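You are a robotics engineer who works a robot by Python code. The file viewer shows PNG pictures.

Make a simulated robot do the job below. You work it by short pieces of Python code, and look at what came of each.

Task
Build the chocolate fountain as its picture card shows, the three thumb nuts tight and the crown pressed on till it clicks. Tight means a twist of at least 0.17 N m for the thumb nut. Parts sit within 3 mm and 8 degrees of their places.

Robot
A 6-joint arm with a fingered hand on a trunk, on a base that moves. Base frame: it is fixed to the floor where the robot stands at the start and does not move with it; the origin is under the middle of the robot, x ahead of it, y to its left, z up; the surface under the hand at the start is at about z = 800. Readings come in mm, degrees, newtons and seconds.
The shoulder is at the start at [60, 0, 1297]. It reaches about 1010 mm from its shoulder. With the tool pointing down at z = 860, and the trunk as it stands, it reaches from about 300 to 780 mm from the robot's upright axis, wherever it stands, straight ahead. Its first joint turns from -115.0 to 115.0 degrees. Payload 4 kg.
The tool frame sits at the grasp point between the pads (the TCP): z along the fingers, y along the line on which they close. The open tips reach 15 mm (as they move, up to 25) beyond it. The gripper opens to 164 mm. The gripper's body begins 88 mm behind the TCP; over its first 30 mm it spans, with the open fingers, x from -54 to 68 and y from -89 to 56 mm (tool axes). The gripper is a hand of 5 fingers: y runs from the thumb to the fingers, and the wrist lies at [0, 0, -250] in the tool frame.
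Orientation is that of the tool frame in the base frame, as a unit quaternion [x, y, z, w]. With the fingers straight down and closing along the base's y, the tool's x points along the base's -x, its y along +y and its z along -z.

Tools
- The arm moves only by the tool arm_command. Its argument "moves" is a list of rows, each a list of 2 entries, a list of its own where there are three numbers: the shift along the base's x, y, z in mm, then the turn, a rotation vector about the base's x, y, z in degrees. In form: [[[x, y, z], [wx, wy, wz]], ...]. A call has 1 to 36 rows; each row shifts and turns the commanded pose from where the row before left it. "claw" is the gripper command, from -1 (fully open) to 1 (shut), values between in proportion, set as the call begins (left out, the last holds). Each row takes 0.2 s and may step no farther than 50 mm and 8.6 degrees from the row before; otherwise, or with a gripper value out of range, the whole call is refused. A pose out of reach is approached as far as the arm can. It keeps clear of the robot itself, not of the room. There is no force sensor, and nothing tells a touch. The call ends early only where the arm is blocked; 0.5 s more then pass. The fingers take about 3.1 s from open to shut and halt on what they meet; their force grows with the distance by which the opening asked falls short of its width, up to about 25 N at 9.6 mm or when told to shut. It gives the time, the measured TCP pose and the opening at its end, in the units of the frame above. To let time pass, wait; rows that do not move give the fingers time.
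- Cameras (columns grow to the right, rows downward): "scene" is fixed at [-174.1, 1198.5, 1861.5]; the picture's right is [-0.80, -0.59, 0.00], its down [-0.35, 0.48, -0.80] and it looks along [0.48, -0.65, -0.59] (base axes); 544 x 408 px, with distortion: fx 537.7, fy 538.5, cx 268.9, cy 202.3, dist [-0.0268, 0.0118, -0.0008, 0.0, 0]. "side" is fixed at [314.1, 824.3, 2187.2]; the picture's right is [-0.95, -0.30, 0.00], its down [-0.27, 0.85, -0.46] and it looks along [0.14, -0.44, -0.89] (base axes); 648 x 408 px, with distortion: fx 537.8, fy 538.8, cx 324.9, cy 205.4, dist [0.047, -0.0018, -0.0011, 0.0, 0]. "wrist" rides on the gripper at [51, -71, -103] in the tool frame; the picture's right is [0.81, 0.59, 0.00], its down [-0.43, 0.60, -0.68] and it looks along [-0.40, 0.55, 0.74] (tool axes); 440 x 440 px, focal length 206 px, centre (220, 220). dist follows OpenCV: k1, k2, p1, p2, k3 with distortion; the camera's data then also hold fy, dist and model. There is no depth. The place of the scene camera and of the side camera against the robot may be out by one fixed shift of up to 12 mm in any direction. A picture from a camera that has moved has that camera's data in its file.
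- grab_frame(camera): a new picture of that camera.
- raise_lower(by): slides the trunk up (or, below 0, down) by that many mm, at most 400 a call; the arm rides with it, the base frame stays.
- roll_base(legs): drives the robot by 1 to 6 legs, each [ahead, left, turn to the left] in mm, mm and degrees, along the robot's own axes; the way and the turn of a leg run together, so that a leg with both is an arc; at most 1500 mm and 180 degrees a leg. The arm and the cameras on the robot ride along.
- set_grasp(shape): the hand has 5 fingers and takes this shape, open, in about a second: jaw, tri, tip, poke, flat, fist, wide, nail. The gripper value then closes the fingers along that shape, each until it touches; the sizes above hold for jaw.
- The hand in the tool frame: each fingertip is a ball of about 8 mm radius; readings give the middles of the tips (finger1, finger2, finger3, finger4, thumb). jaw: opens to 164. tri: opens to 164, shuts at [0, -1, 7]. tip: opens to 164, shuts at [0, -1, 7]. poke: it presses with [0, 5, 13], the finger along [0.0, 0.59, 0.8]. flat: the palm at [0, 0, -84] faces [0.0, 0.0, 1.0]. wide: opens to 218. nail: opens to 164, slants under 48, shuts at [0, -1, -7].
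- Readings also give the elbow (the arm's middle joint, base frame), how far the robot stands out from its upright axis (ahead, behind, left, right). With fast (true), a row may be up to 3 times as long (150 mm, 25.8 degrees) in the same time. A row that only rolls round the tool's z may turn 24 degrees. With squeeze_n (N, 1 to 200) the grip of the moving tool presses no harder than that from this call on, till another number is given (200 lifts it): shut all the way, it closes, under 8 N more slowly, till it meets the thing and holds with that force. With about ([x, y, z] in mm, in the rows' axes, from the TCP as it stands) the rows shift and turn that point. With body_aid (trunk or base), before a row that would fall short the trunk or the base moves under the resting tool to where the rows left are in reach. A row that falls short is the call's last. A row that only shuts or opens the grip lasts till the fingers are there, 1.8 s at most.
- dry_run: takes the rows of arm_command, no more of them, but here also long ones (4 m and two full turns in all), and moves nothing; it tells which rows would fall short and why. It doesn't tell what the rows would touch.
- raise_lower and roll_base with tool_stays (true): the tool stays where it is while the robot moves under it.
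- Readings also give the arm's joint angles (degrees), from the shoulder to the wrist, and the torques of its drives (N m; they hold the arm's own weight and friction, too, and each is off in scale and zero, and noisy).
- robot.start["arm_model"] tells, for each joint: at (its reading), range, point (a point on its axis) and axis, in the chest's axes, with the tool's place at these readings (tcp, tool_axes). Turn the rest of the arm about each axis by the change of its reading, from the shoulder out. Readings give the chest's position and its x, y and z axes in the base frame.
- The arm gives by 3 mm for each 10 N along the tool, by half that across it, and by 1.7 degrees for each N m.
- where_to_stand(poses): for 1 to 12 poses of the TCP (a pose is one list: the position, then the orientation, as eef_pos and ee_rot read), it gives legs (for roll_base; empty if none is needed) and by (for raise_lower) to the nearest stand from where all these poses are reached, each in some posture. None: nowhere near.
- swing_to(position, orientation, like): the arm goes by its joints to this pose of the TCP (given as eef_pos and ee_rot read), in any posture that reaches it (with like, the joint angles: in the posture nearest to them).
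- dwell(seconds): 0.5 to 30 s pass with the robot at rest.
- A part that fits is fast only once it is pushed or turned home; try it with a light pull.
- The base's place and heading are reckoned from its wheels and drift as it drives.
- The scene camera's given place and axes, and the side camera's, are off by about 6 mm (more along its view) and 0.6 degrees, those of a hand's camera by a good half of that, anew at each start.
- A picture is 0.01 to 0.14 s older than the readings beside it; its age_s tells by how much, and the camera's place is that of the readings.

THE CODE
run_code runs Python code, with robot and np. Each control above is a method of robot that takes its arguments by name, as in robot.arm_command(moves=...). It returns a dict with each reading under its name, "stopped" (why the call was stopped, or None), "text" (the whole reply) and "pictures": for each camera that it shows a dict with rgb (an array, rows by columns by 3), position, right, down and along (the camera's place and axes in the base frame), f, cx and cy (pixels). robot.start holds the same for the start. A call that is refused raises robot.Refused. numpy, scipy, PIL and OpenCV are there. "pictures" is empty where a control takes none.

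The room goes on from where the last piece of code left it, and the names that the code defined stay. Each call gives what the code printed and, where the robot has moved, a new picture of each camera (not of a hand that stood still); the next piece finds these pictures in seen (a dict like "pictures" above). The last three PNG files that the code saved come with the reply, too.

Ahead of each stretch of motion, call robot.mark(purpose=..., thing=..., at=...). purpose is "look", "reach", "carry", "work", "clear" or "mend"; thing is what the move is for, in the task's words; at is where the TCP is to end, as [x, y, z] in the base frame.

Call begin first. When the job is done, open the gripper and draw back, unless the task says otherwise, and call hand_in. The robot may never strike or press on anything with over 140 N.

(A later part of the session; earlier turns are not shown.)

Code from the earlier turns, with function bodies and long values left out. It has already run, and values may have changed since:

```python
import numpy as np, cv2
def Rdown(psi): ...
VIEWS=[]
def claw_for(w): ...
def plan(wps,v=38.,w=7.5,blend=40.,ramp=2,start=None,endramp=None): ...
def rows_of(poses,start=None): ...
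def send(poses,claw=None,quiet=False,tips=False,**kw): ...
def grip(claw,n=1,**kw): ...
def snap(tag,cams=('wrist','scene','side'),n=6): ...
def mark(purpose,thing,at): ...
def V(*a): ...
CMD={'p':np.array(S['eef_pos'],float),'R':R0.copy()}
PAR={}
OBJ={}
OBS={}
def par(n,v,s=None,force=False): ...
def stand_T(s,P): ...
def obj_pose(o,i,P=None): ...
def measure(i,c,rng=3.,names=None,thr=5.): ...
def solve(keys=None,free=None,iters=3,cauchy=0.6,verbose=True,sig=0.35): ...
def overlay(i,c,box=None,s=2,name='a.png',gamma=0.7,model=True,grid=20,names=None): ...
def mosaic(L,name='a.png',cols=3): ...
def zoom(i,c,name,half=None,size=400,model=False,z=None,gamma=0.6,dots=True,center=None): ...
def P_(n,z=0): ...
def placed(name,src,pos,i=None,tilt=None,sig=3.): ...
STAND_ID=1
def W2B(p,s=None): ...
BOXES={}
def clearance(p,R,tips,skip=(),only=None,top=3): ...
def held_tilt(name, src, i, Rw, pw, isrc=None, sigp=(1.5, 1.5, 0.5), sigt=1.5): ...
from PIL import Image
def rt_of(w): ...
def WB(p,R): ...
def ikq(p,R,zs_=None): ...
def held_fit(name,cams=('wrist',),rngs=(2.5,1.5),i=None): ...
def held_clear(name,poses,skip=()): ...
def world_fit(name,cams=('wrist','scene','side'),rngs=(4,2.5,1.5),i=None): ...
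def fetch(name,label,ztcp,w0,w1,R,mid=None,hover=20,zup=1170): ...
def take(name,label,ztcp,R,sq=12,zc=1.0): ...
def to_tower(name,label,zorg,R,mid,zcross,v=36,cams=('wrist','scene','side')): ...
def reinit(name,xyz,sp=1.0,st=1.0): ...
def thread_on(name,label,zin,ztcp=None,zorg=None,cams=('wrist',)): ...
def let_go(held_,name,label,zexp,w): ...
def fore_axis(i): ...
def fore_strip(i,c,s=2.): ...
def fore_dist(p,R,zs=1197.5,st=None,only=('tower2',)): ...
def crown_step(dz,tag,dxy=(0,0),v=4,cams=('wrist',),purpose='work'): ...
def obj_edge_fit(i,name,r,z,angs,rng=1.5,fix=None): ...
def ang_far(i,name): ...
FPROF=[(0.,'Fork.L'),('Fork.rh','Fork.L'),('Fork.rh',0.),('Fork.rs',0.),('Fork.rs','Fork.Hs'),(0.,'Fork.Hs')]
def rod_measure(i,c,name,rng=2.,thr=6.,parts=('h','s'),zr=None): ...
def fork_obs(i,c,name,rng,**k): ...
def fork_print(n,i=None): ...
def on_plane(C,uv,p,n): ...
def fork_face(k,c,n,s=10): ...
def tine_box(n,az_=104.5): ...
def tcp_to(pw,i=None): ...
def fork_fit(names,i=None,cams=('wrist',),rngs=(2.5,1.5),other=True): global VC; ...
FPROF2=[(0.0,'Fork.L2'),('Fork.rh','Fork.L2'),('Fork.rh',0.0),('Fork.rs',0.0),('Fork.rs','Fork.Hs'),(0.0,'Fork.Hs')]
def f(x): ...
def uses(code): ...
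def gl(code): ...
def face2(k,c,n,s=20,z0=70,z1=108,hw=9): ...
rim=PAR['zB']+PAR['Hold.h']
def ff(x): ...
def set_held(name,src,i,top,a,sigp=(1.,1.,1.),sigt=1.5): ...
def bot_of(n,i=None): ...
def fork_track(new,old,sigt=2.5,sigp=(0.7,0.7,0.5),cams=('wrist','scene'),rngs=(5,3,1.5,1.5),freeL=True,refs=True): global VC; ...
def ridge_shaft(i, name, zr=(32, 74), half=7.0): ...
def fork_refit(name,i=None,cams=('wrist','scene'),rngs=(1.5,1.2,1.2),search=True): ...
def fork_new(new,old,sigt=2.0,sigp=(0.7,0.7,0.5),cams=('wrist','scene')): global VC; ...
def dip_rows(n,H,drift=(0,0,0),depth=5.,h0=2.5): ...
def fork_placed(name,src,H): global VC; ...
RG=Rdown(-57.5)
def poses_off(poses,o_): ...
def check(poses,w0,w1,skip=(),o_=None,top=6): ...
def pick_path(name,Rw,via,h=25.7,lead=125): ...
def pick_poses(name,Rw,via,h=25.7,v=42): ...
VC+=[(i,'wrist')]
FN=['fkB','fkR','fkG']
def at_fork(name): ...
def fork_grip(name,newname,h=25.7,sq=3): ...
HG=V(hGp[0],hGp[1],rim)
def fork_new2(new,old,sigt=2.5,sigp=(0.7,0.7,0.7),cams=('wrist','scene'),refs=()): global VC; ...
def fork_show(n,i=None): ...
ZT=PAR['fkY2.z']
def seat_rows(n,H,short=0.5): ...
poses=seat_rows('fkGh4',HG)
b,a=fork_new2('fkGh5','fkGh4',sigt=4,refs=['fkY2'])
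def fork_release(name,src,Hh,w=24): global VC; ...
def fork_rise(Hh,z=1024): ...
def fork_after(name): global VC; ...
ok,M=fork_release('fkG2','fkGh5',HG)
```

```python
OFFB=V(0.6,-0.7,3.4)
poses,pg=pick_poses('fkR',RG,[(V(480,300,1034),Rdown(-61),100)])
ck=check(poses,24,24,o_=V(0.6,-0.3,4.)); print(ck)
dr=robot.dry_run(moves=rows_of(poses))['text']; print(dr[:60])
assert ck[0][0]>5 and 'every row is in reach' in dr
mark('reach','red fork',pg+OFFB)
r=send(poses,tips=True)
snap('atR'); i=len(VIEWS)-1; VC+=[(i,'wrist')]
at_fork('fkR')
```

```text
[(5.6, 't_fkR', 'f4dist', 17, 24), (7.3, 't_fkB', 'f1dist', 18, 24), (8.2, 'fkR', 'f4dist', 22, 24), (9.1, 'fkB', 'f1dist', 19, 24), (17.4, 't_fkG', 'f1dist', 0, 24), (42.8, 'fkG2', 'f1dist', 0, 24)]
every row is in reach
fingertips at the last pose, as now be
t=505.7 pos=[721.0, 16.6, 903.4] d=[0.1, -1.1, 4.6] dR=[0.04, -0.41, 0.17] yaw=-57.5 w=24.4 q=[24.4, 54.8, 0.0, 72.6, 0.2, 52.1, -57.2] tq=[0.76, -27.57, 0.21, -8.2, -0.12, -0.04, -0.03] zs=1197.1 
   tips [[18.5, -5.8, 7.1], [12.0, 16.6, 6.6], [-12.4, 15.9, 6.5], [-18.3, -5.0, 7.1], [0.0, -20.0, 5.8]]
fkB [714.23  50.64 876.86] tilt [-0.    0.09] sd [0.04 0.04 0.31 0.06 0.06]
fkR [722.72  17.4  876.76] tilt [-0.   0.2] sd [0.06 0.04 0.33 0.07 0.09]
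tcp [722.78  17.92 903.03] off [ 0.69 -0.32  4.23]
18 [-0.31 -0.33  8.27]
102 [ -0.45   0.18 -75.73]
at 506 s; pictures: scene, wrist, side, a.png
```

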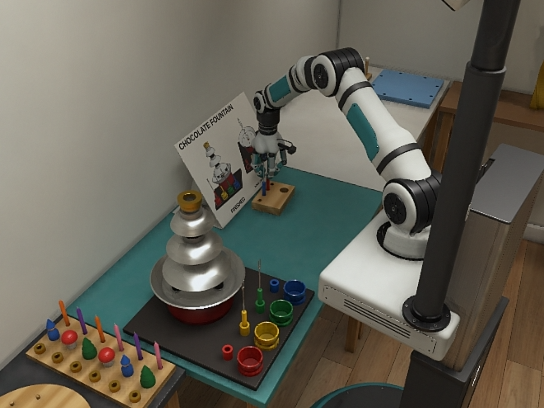

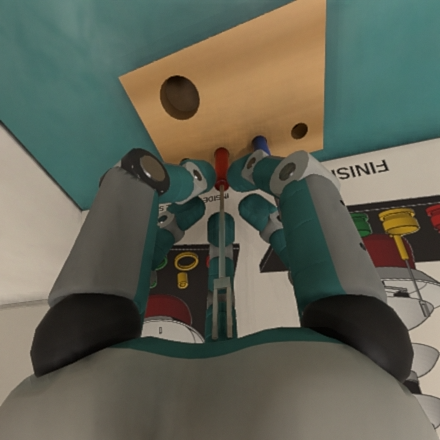

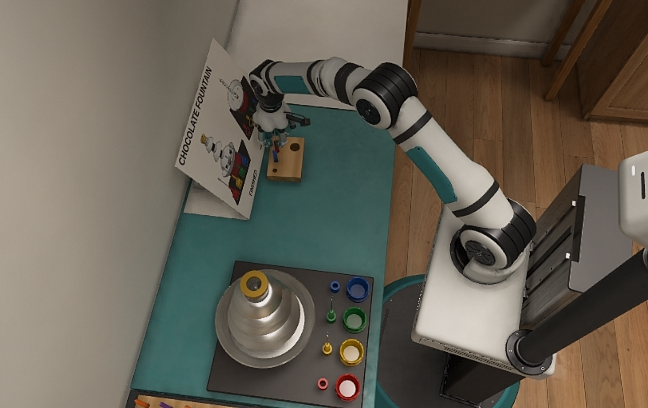

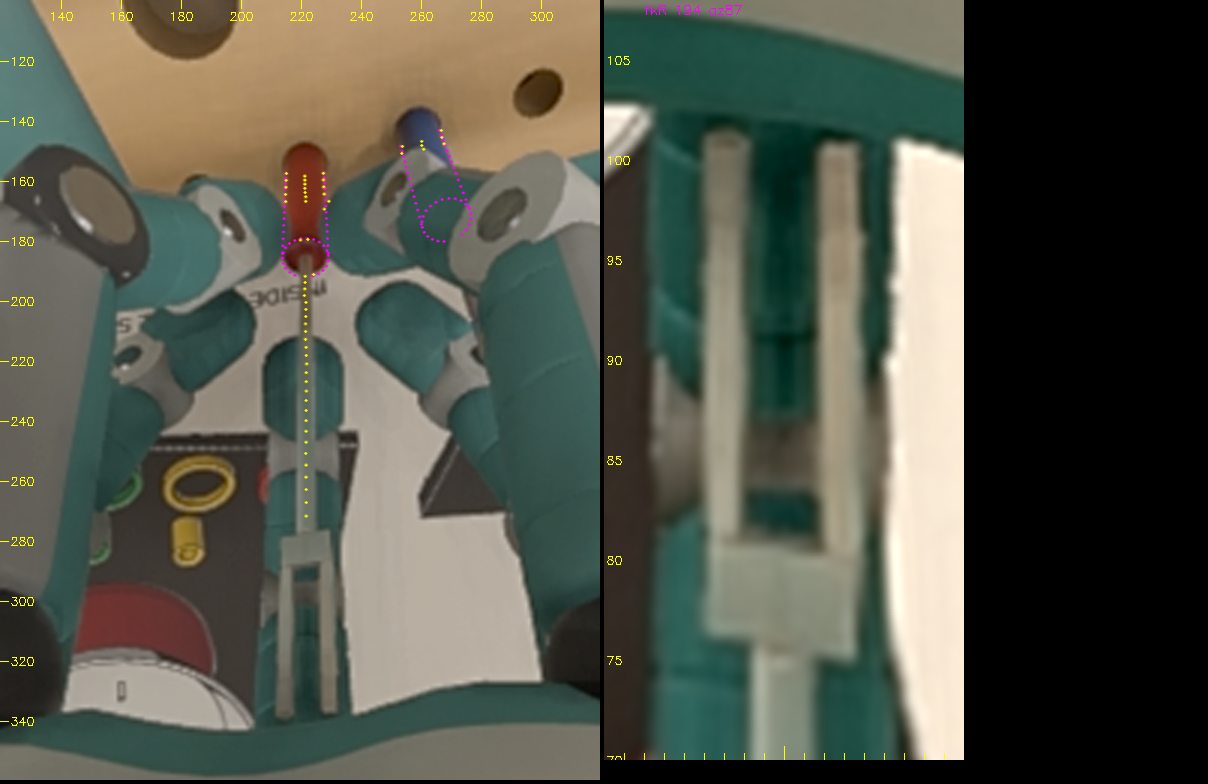

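```python
def fork_take(name,newname,thing,Hh,sq=3):
    i=len(VIEWS)-1; R_,p_=obj_pose(OBJ[name],i); tg=tcp_to(p_+25.7*R_[:,2]); d=tg-CMD['p']; print('shift',d.round(2))
    P=[(tg if np.linalg.norm(d)>1.2 else CMD['p'],CMD['R'])]*6
    r=send(P,1.0,tips=True,squeeze_n=sq)
    snap('grip'+name); i=len(VIEWS)-1
    held_tilt(newname,name,i,R_,p_+V(0,0,1),sigp=(1.5,1.5,0.7),sigt=1.5); BOXES.pop('t_'+name[:3],None); FN.remove(name)
    OBJ[newname]['prof']=FPROF2; OBJ[newname]['edges']=[1,2]; OBJ[newname]['force']={'scene':[1]}
    rad=sorted(np.hypot(*np.array(r['fingertips'])[:,:2].T)); print('radii',np.round(rad,1))
    if rad[2]>10: return False
    mark('carry',thing,W2B(V(Hh[0],Hh[1],917)))
    p0_=CMD['p'].copy(); r=send([(p0_+V(0,0,z_),CMD['R']) for z_ in (4,12,25,43,56)],tips=True)
    snap('lift'+name); return True
hRp=P_('hR'); HR=V(hRp[0],hRp[1],rim)
ok=fork_take('fkR','fkRh','red fork',HR)
if ok:
    b,a=fork_new2('fkRh2','fkRh',refs=FN); fork_show('fkRh2')
for psi in (-50,-56,-62,-68,-74,-134):
    pw=V(HR[0],HR[1],917); print(psi,[ (w_,clearance(pw,Rdown(psi),float(rt_of(w_)),top=2)) for w_ in (0,24)],ikq(pw,Rdown(psi)),fore_dist(pw,Rdown(psi),only=('t_fkY','t_fkG','fkY2','fkG2'))[:2])
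```

```text
shift [-0.06 -0.43 -0.57]
t=507.9 pos=[721.0, 16.5, 903.5] d=[0.1, -1.2, 4.7] dR=[0.04, -0.41, 0.17] yaw=-57.5 w=0.0 q=[24.4, 54.8, 0.0, 72.6, 0.2, 52.1, -57.2] tq=[0.8, -27.21, 0.54, -8.16, -0.01, -0.02, -0.02] zs=1197.1 
   tips [[8.5, -2.6, 10.8], [5.3, 8.7, 9.9], [-5.0, 9.5, 12.0], [-8.8, -1.8, 10.3], [0.8, -9.6, 9.1]]
radii [ 8.9  9.   9.6 10.2 10.7]
t=510.0 pos=[720.0, 18.0, 959.5] d=[-0.9, 0.3, 4.7] dR=[-0.07, -0.36, 0.17] yaw=-57.5 w=0.0 q=[24.4, 49.5, 0.0, 73.3, 0.2, 56.8, -57.2] tq=[0.84, -25.77, 0.34, -8.73, -0.08, 0.1, -0.04] zs=1197.1 
   tips [[7.2, -2.4, 10.1], [4.0, 6.0, 9.0], [-3.3, 5.4, 10.3], [-6.2, -0.7, 10.0], [0.3, -8.2, 7.7]]
shaft 1.85 -1.6 -0.8
fkRh2 [721.49  17.71 933.69] tilt [2.94 0.16] sd [0.52 0.06 0.55 0.07 0.54]
bot [717.83  17.51 862.49] tcp [722.24  18.23 959.75] off [ 0.16 -0.01  4.95] axis in tool (deg) [-1.68  2.88] grip pt [-0.44 -0.18  8.58]
-50 [(0, [(23.9, 't_fkY', 'f4prox'), (28.4, 'fkY2', 'f4prox')]), (24, [(19.8, 't_fkY', 'f4prox'), (21.5, 'fkY2', 'f4prox')])] [-51.0, 26.0, 0.0, 124.0, 0.0, 30.0, 11.0] (190.7, np.float64(0.0))
-56 [(0, [(22.3, 't_fkY', 'f4prox'), (26.9, 'fkY2', 'f4prox')]), (24, [(17.8, 't_fkY', 'f4prox'), (19.3, 'fkY2', 'f4prox')])] [-51.0, 26.0, 0.0, 124.0, 0.0, 30.0, 17.0] (190.7, np.float64(0.0))
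-62 [(0, [(21.9, 't_fkY', 'f4prox'), (26.3, 'fkY2', 'f4prox')]), (24, [(17.2, 't_fkY', 'f4prox'), (18.5, 'fkY2', 'f4prox')])] [-51.0, 26.0, 0.0, 124.0, 0.0, 30.0, 23.0] (190.7, np.float64(0.0))
-68 [(0, [(22.3, 't_fkY', 'f4prox'), (26.8, 'fkY2', 'f4prox')]), (24, [(17.8, 't_fkY', 'f4prox'), (19.2, 'fkY2', 'f4prox')])] [-51.0, 26.0, 0.0, 124.0, 0.0, 30.0, 29.0] (190.7, np.float64(0.0))
-74 [(0, [(23.8, 't_fkY', 'f4prox'), (28.3, 'fkY2', 'f4prox')]), (24, [(19.8, 't_fkY', 'f4prox'), (21.3, 'fkY2', 'f4prox')])] [-51.0, 26.0, 0.0, 124.0, 0.0, 30.0, 35.0] (190.7, np.float64(0.0))
-134 [(0, [(21.9, 't_fkY', 'f3prox'), (26.3, 'fkY2', 'f3prox')]), (24, [(17.2, 't_fkY', 'f3prox'), (18.5, 'fkY2', 'f3prox')])] [-51.0, 26.0, 0.0, 124.0, 0.0, 30.0, 95.0] (190.7, np.float64(0.0))
at 510 s; pictures: scene, wrist, side, a.png
```

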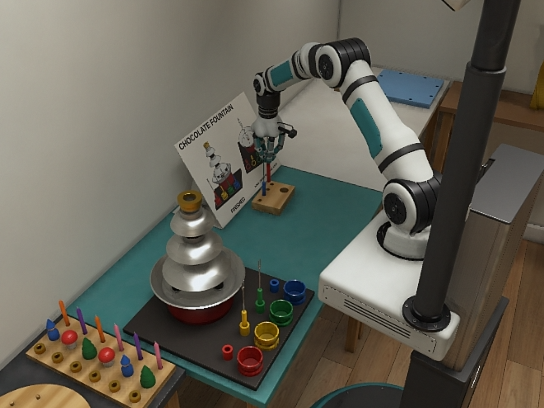

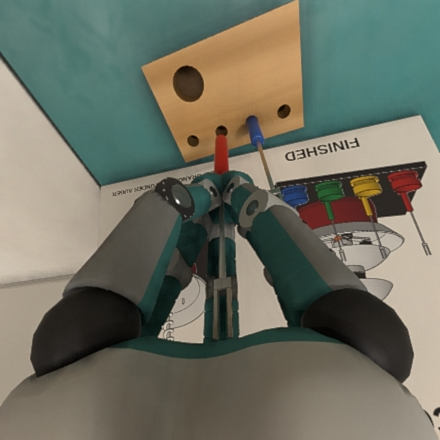

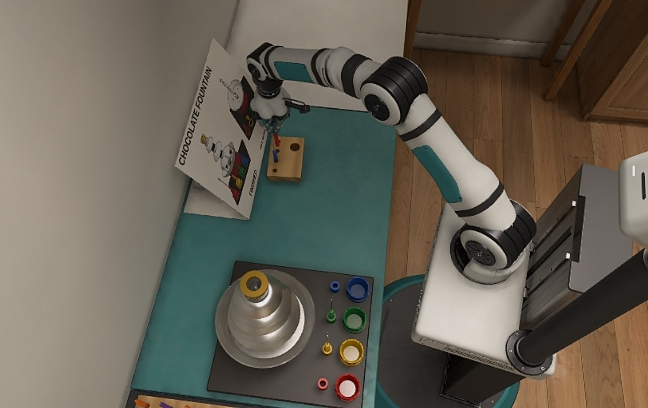

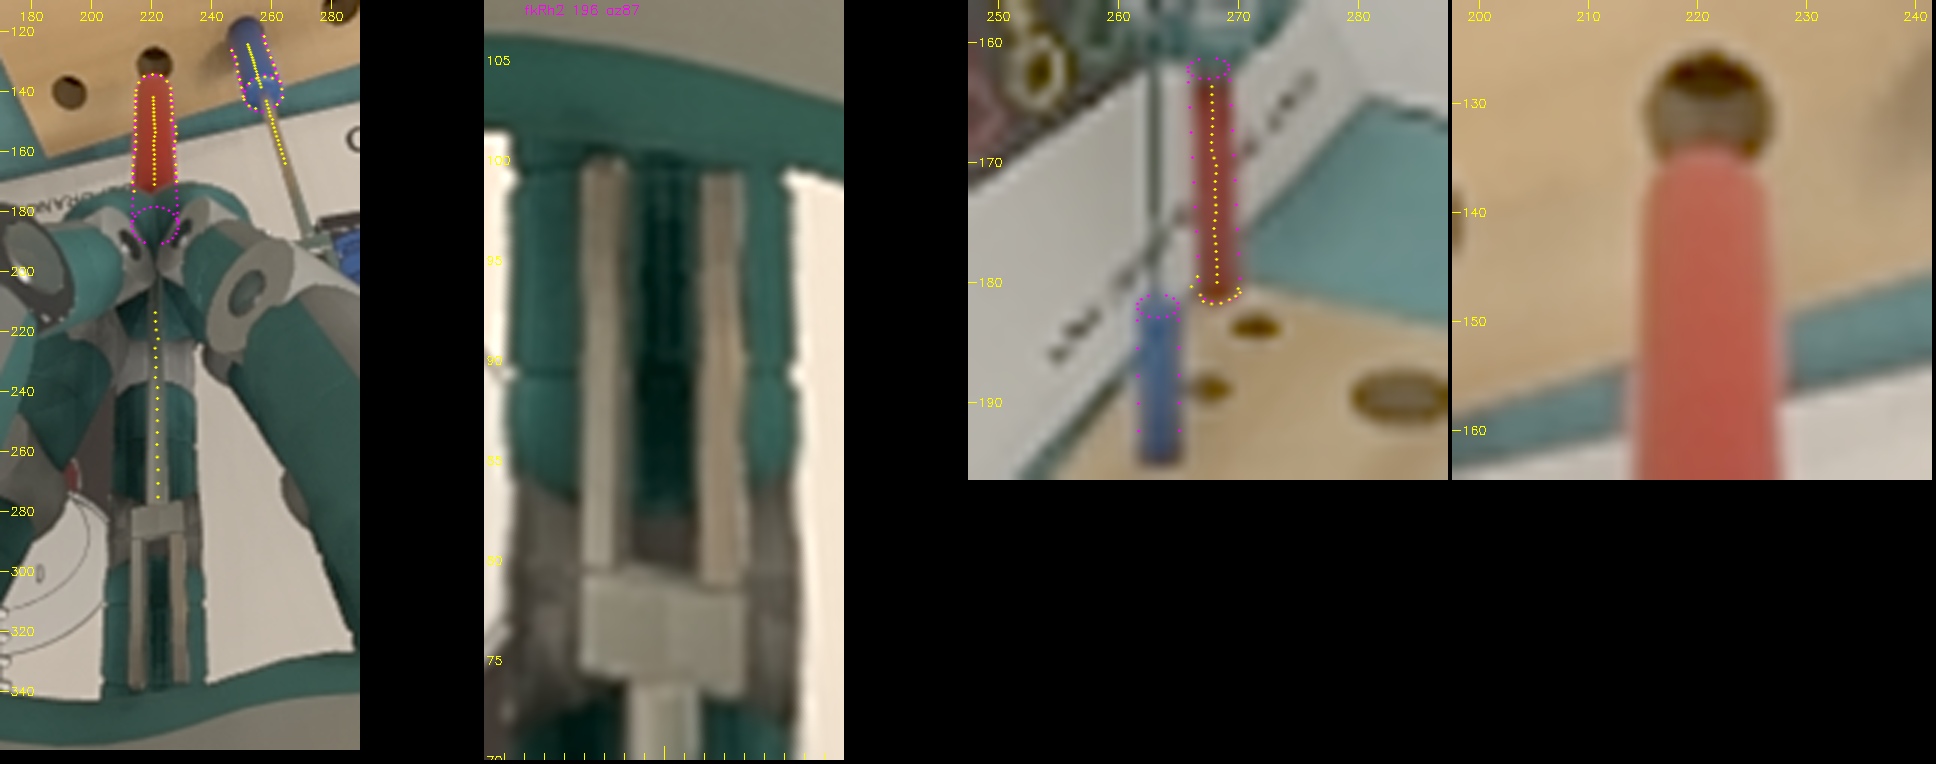

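```python
OFFH=V(1.0,-0.2,4.2)
pc,Rc=WB(V(HR[0]+2,HR[1],rim+75+25+7),Rdown(-62)); pc=pc-OFFH
p_now=CMD['p'].copy()
poses=plan([(p_now+V(0,0,55),CMD['R'],30),(V(620,50,1040),CMD['R'],70),(V(440,360,1122),Rc,100),(V(pc[0],pc[1]+2,1122),Rc,55),(pc,Rc)],v=38,ramp=2,endramp=5)
print(len(poses),[p.round(0).tolist() for p,R in poses])
ck=check(poses,0,0,o_=V(0.6,-0.1,4.5),top=4); print(ck); hc=held_clear('fkRh2',poses_off(poses,V(0.6,-.1,4.5))); print(hc)
dr=robot.dry_run(moves=rows_of(poses))['text']; print(dr[:60])
assert ck[0][0]>5 and 'every row is in reach' in dr and min(hc[:-3])[0]>15
r=send(poses,tips=True)
snap('overR'); i=len(VIEWS)-1
b,a=fork_new2('fkRh3','fkRh2',sigt=4); print('vs hole',(b-HR).round(2))
fork_show('fkRh3')
```

```text
29 [[721.0, 18.0, 967.0], [720.0, 18.0, 991.0], [697.0, 25.0, 1017.0], [664.0, 36.0, 1027.0], [633.0, 53.0, 1037.0], [607.0, 78.0, 1046.0], [587.0, 107.0, 1055.0], [569.0, 138.0, 1063.0], [551.0, 169.0, 1071.0], [533.0, 200.0, 1080.0], [515.0, 231.0, 1088.0], [497.0, 262.0, 1096.0], [479.0, 293.0, 1104.0], [463.0, 325.0, 1111.0], [449.0, 359.0, 1116.0], [437.0, 393.0, 1119.0], [428.0, 429.0, 1121.0], [420.0, 465.0, 1122.0], [413.0, 501.0, 1122.0], [407.0, 537.0, 1122.0], [400.0, 573.0, 1122.0], [393.0, 606.0, 1109.0], [391.0, 619.0, 1075.0], [391.0, 618.0, 1039.0], [391.0, 618.0, 1008.0], [391.0, 618.0, 983.0], [391.0, 618.0, 965.0], [391.0, 618.0, 953.0], [391.0, 617.0, 947.0]]
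[(7.0, 't_fkB', 'f1mid', 0, 0), (19.2, 'fkB', 'f1dist', 0, 0), (24.4, 't_fkY', 'f4prox', 28, 0), (33.5, 'fkY2', 'f4prox', 28, 0)]
[(21.9, 'fkB'), (22.6, 'fkB'), (21.0, 't_fkB'), (31.3, 'fkB'), (57.5, 'fkB'), (85.3, 't_fkB'), (113.3, 't_fkB'), (142.2, 't_fkB'), (169.8, 'block'), (183.8, 'table'), (192.0, 'table'), (198.6, 't_fkG'), (163.9, 't_fkG'), (129.6, 't_fkG'), (95.9, 't_fkG'), (64.1, 't_fkG'), (39.8, 't_fkG'), (35.5, 't_fkG'), (37.4, 't_fkG'), (36.0, 't_fkY'), (36.1, 't_fkY'), (49.6, 't_fkY'), (66.1, 't_fkY'), (73.9, 't_fkY'), (67.4, 'cupR2'), (45.1, 'cupR2'), (28.3, 'hR'), (16.1, 'hR'), (10.0, 'hR')]
every row is in reach
fingertips at the last pose, as now be
t=516.9 pos=[389.6, 618.4, 952.1] d=[-1.2, 1.0, 5.3] dR=[-0.16, -0.04, 0.41] yaw=-61.8 w=0.0 q=[-50.8, 20.7, 0.0, 124.8, -0.2, 34.4, 22.5] tq=[1.18, -16.83, 0.53, -5.93, -0.02, -0.14, -0.04] zs=1198.5 
   tips [[7.8, -2.7, 11.0], [6.2, 5.8, 8.0], [-3.3, 5.4, 10.3], [-7.1, -3.0, 11.2], [-0.1, -9.3, 8.3]]
shaft 1.44 0.4 4.2
fkRh3 [389.03 616.64 925.74] tilt [4.33 3.98] sd [0.56 0.08 0.54 0.07 0.6 ]
bot [383.64 611.69 854.81] tcp [390.6  618.18 951.75] off [0.24 1.11 4.98] axis in tool (deg) [1.29 5.7 ] grip pt [-0.14 -0.37  8.61]
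vs hole [-5.72 -5.18 10.84]
at 517 s; pictures: scene, wrist, side, a.png
```

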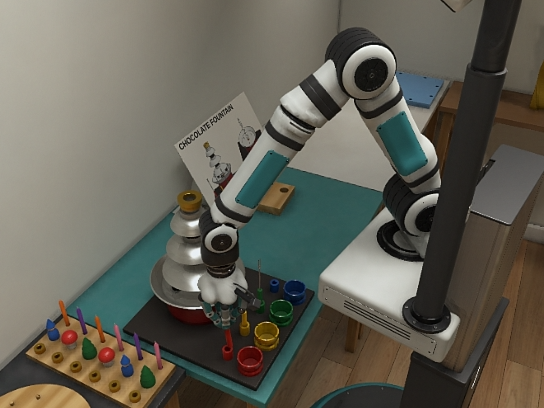

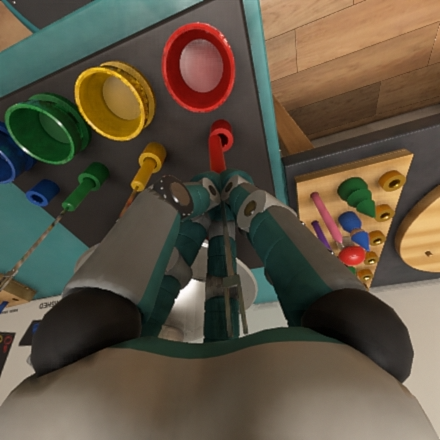

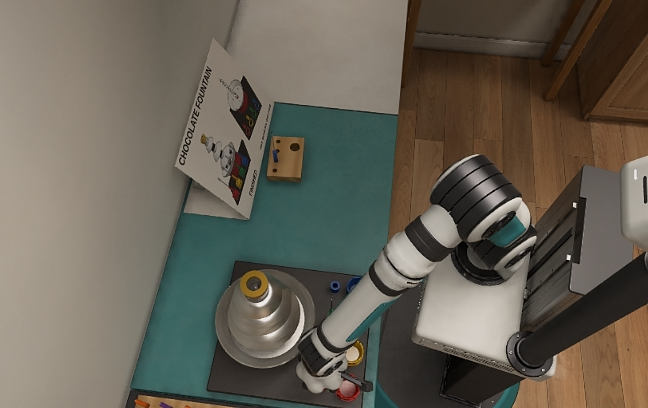

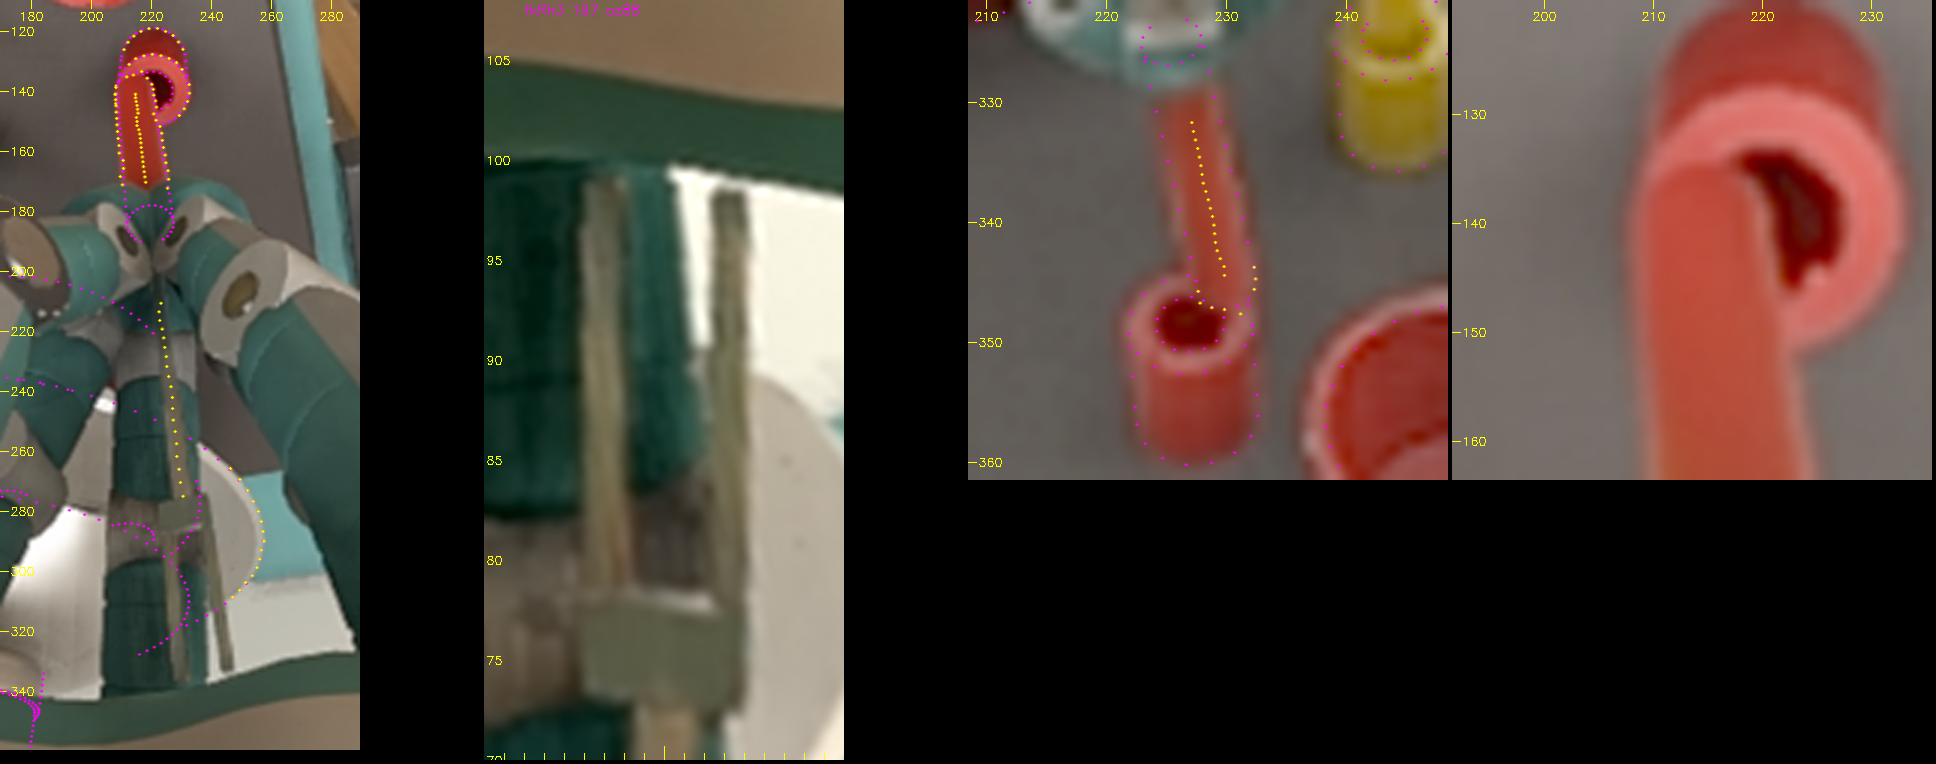

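```python
def fork_slip(n,dz):
    par(f'{n}.z',PAR[f'{n}.z']+dz,0.4,force=True); return fork_refit(n,search=False)
b,a=fork_slip('fkRh3',-2.4); print('vs hole',(b-HR).round(2))
M0=face2(i,'wrist','fkRh3')
poses=dip_rows('fkRh3',HR,drift=(-0.2,-0.3,0),h0=5.5,depth=4.); print([ (p-CMD['p']).round(2) for p,R in poses])
r=send(poses,tips=True)
snap('dipR'); i=len(VIEWS)-1
b,a=fork_new2('fkRh4','fkRh3',sigt=2,refs=['fkY2','fkG2']); print('vs hole',(b-HR).round(2))
fork_show('fkRh4'); Image.fromarray(M0).save('b.png')
```

```text
fkRh3 [388.94 616.43 923.64] tilt [4.34 4.01] sd [0.54 0.07 0.37 0.07 0.59]
bot [383.54 611.44 852.72] tcp [390.61 618.15 951.8 ] off [0.25 1.08 5.03] axis in tool (deg) [1.33 5.72] grip pt [-0.24 -0.54 10.76]
vs hole [-5.82 -5.43  8.74]
[array([ 3.93,  6.2 , -3.24]), array([ 5.75,  5.78, -7.99]), array([  7.57,   5.36, -12.74])]
t=517.8 pos=[397.9, 623.0, 938.3] d=[-0.5, 0.2, 4.3] dR=[-0.1, 0.06, 0.41] yaw=-61.8 w=0.0 q=[-50.4, 23.4, 0.0, 123.3, -0.2, 33.3, 22.1] tq=[0.7, -17.34, 0.52, -6.51, 0.01, -0.06, -0.04] zs=1198.5 
   tips [[7.8, -2.7, 11.0], [6.2, 5.8, 8.0], [-3.3, 5.4, 10.3], [-7.1, -3.0, 11.2], [-0.3, -8.9, 9.3]]
shaft 1.28 -0.4 -0.3
fkRh4 [395.48 621.19 910.13] tilt [6.46 3.49] sd [0.54 0.07 0.7  0.08 0.77]
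bot [387.43 616.85 839.41] tcp [397.82 622.82 938.22] off [-0.1   0.37  4.2 ] axis in tool (deg) [-0.18  7.21] grip pt [-0.29 -0.57 10.74]
vs hole [-1.93 -0.02 -4.56]
at 518 s; pictures: scene, wrist, side, a.png, b.png
```

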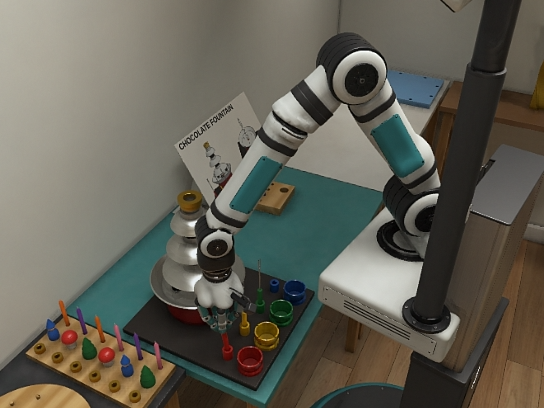

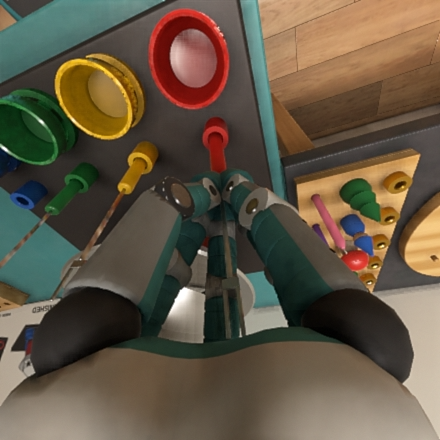

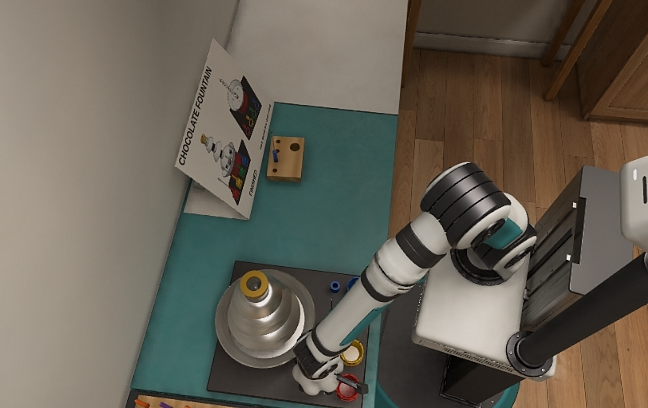

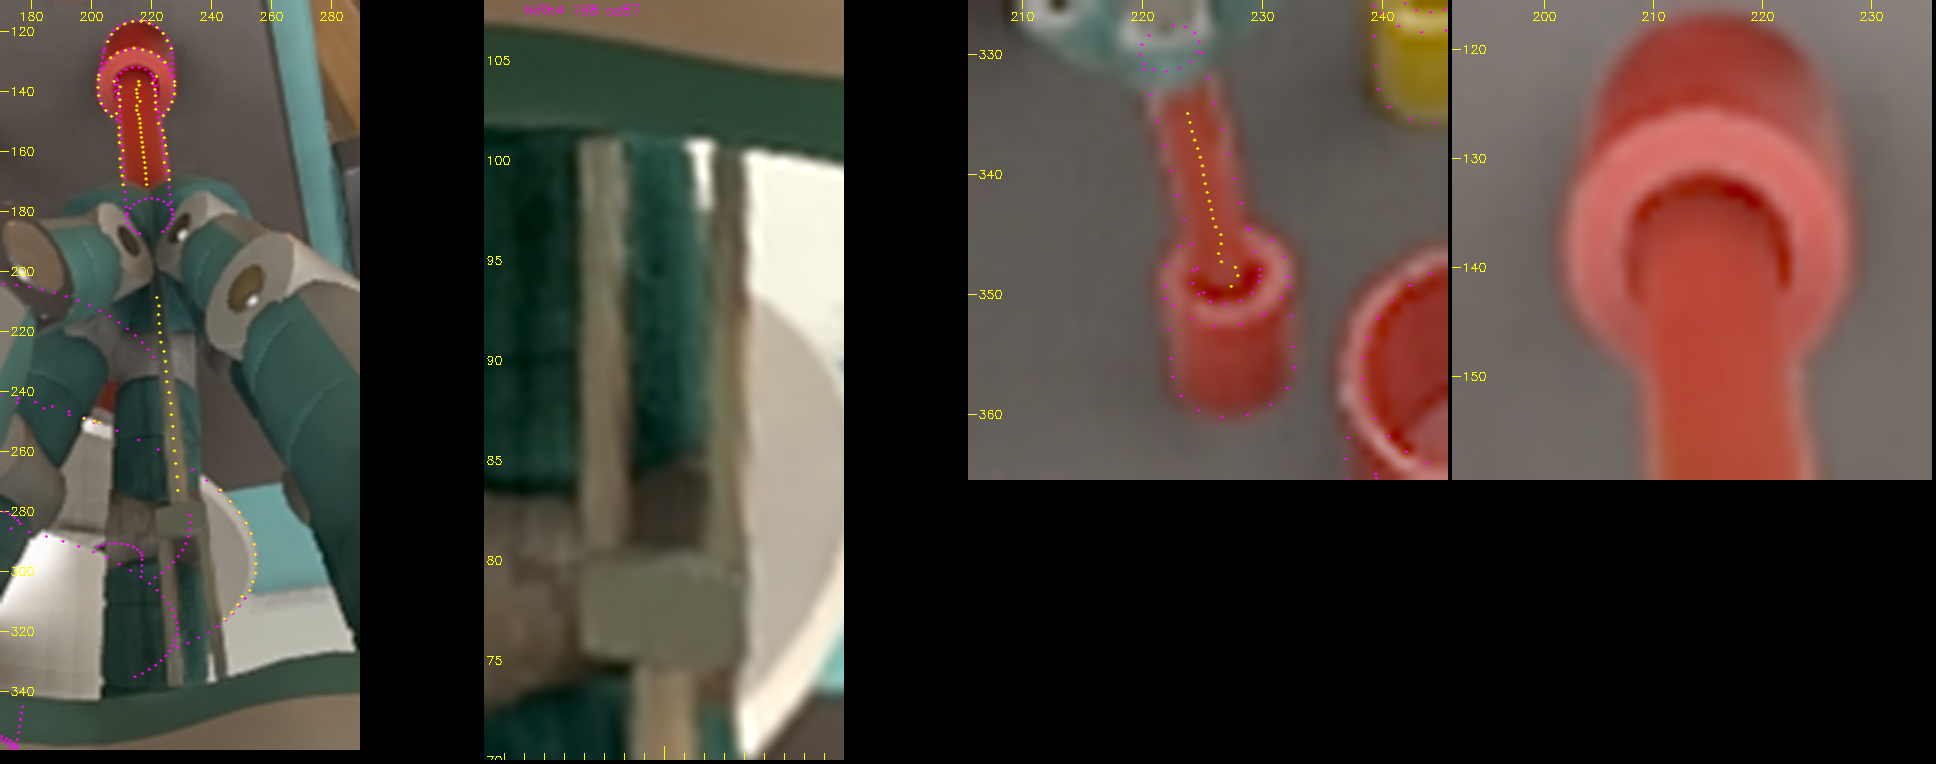

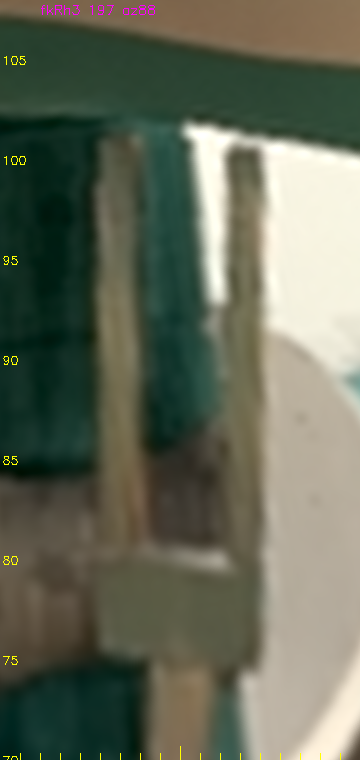

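```python
poses=seat_rows('fkRh4',HR); print([ (p-CMD['p']).round(2) for p,R in poses])
print(check(poses,0,0,top=2))
r=send(poses,tips=True)
snap('seatR'); i=len(VIEWS)-1
b,a=fork_new2('fkRh5','fkRh4',sigt=4,refs=['fkY2','fkG2']); print('vs hole',(b-HR).round(2))
fork_show('fkRh5')
```

```text
[array([-4.05, -2.68, -2.87]), array([-7.7 , -5.09, -8.6 ]), array([ -8.1 ,  -5.36, -15.28]), array([ -8.1 ,  -5.36, -19.1 ])]
[(22.5, 't_fkY', 'f4prox', 3, 0), (27.0, 'fkY2', 'f4prox', 3, 0)]
t=518.9 pos=[390.2, 617.3, 919.7] d=[-0.1, -0.1, 4.8] dR=[-0.16, -0.04, 0.41] yaw=-61.8 w=0.0 q=[-50.7, 25.1, 0.0, 124.9, -0.3, 30.1, 22.4] tq=[1.68, -17.44, 0.55, -5.81, 0.06, 0.05, -0.01] zs=1198.5 
   tips [[7.8, -2.7, 11.0], [6.1, 4.6, 8.7], [-1.0, 3.8, 10.0], [-7.1, -3.0, 11.2], [-0.3, -8.9, 9.3]]
shaft 1.35 -0.3 -4.4
fkRh5 [389.05 616.54 890.74] tilt [ 5.88 -0.84] sd [0.57 0.09 0.64 0.1  0.82]
bot [381.74 617.59 819.82] tcp [390.36 617.17 919.52] off [0.53 0.1  4.59] axis in tool (deg) [-3.7  4.7] grip pt [-0.97  0.02 11.37]
vs hole [ -7.63   0.72 -24.15]
at 519 s; pictures: scene, wrist, side, a.png
```

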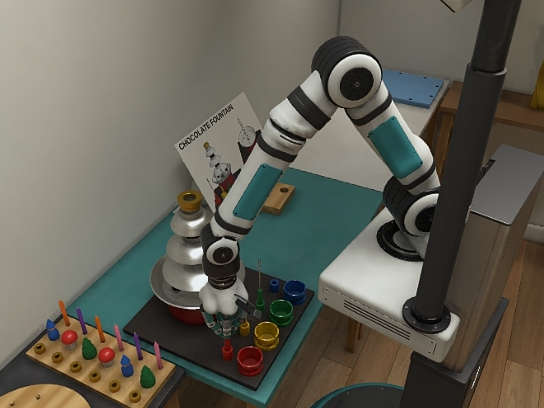

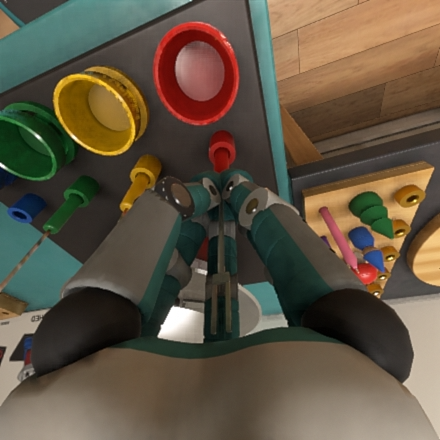

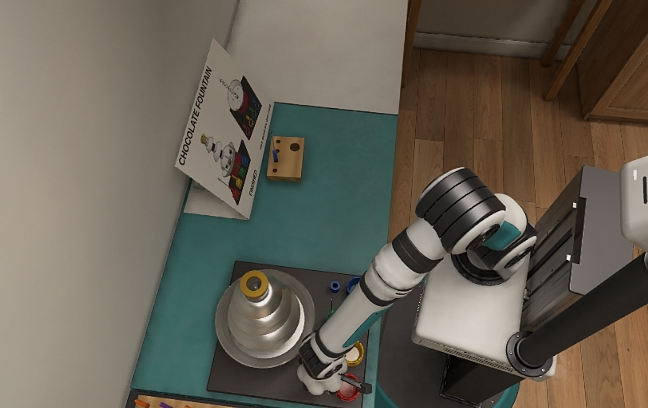

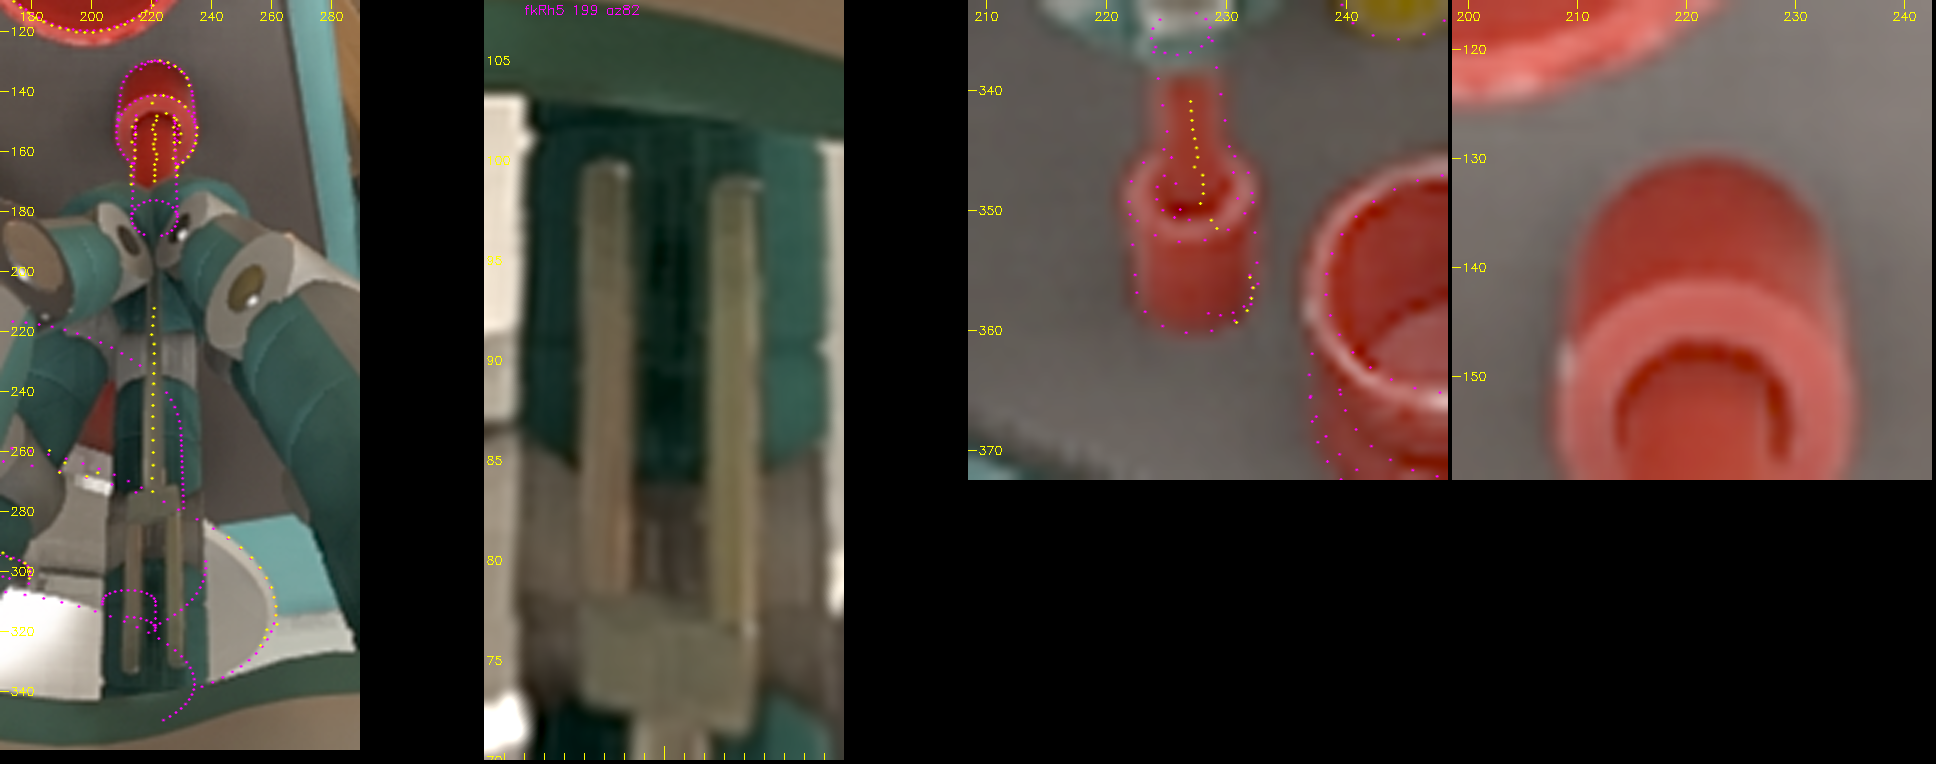

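```python
for kk in [kk for kk in OBS if kk[2]=='fkRh5']: del OBS[kk]
mark('clear','red fork',W2B(V(HR[0],HR[1],1028)))
ok,M=fork_release('fkR2','fkRh5',HR)
if ok:
    fork_rise(HR,1028); Image.fromarray(np.hstack([x_[:700] for x_ in [M]+fork_after('fkR2')])).save('a.png')
else: Image.fromarray(M).save('a.png')
```

```text
t=520.5 pos=[390.1, 617.3, 919.9] d=[-0.2, -0.1, 5.0] dR=[-0.16, -0.04, 0.41] yaw=-61.8 w=22.5 q=[-50.7, 25.2, 0.0, 124.8, -0.2, 30.0, 22.5] tq=[0.92, -16.57, 0.55, -5.88, 0.0, -0.04, -0.03] zs=1198.5 
   tips [[18.9, -5.9, 7.3], [12.0, 15.4, 5.8], [-11.1, 16.0, 7.1], [-18.8, -6.3, 6.4], [0.0, -19.5, 6.4]]
shaft offset 1.44 -0.4 -0.1
[(6.1, 't_fkR', 'f2dist', 2, 24), (8.4, 'fkR2', 'f5dist', 0, 24), (16.2, 't_fkY', 'f4prox', 1, 24)]
t=521.9 pos=[387.1, 617.7, 1028.4] d=[-2.1, 0.7, 4.5] dR=[-0.16, -0.04, 0.41] yaw=-61.8 w=22.5 q=[-50.9, 11.0, 0.0, 123.8, -0.2, 45.1, 22.6] tq=[0.79, -13.83, 0.8, -7.77, -0.08, 0.08, 0.08] zs=1198.5 
fkR2 [389.07 616.87 891.99] tilt [-0.19  0.1 ] sd [0.27 0.14 0.97 0.17 0.4 ]
tcp [ 388.2   617.22 1028.91] off [-0.52  0.58  5.  ]
at 522 s; pictures: scene, wrist, side, a.png
```

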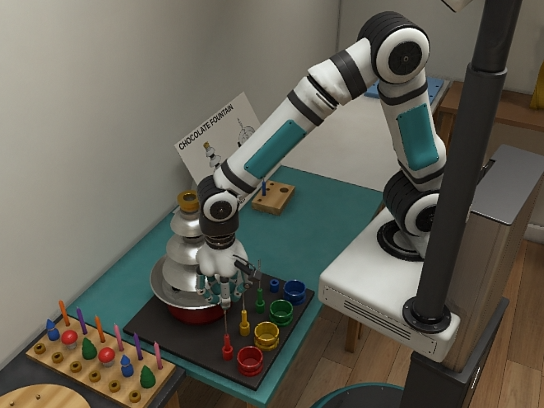

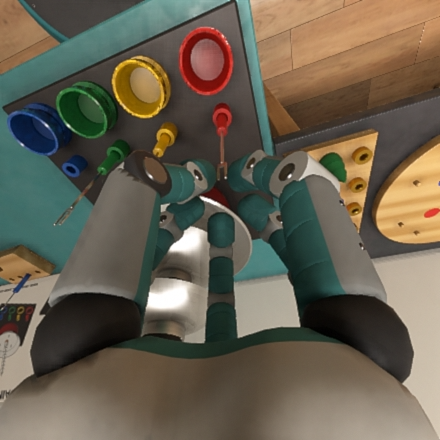

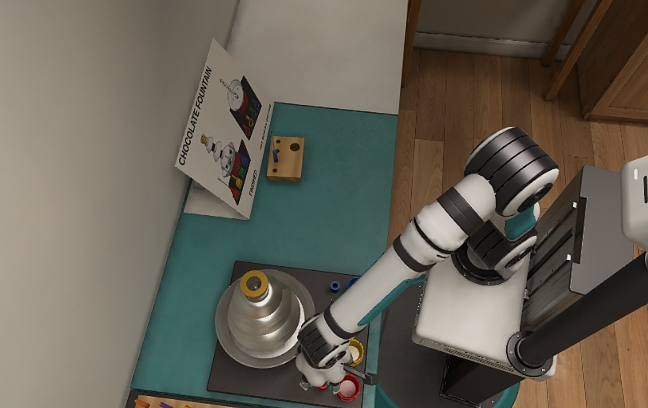

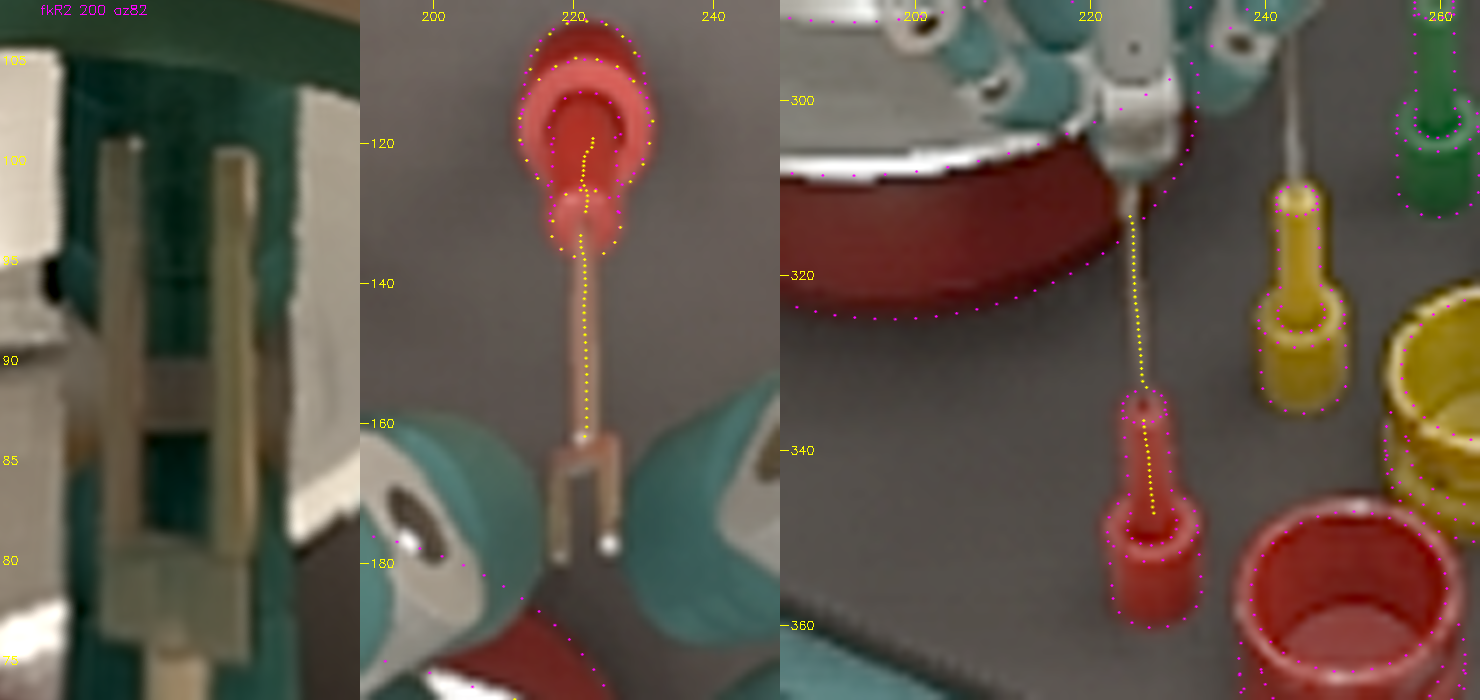

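```python
OFFB=V(0.9,-0.4,4.1)
poses,pg=pick_poses('fkB',RG,[(V(402,540,1038),Rdown(-61.5),40),(V(445,350,1038),Rdown(-60),100)])
ck=check(poses,24,24,o_=V(0.5,0,4.4)); print(len(poses),ck)
dr=robot.dry_run(moves=rows_of(poses))['text']; print(dr[:60])
assert ck[0][0]>5 and 'every row is in reach' in dr
mark('reach','blue fork',pg+OFFB)
r=send(poses,tips=True)
snap('atB'); i=len(VIEWS)-1; VC+=[(i,'wrist')]
at_fork('fkB')
```

```text
26 [(6.0, 't_fkB', 'f2dist', 20, 24), (8.2, 'fkB', 'f3dist', 21, 24), (22.7, 't_fkR', 'f1dist', 0, 24), (29.4, 't_fkY', 'f4dist', 2, 24), (33.5, 't_fkG', 'f4dist', 4, 24), (42.6, 'tierS2', 'f3prox', 3, 24)]
every row is in reach
fingertips at the last pose, as now be
t=528.2 pos=[712.8, 48.7, 903.1] d=[0.6, -1.9, 4.6] dR=[0.09, -0.31, 0.53] yaw=-57.1 w=22.5 q=[22.1, 51.7, 0.0, 78.5, 0.2, 49.5, -55.2] tq=[1.16, -25.88, 0.92, -8.63, -0.02, 0.05, -0.05] zs=1198.3 
   tips [[18.9, -5.9, 7.3], [12.0, 15.4, 5.8], [-11.1, 16.0, 7.1], [-18.8, -6.3, 6.4], [0.0, -19.5, 6.4]]
fkB [714.24  50.63 876.86] tilt [0.01 0.05] sd [0.04 0.03 0.23 0.05 0.06]
tcp [713.8   50.3  903.42] off [ 0.47 -0.78  4.96]
18 [0.06 0.53 8.55]
102 [ -0.06   0.89 -75.44]
at 528 s; pictures: scene, wrist, side, a.png
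```

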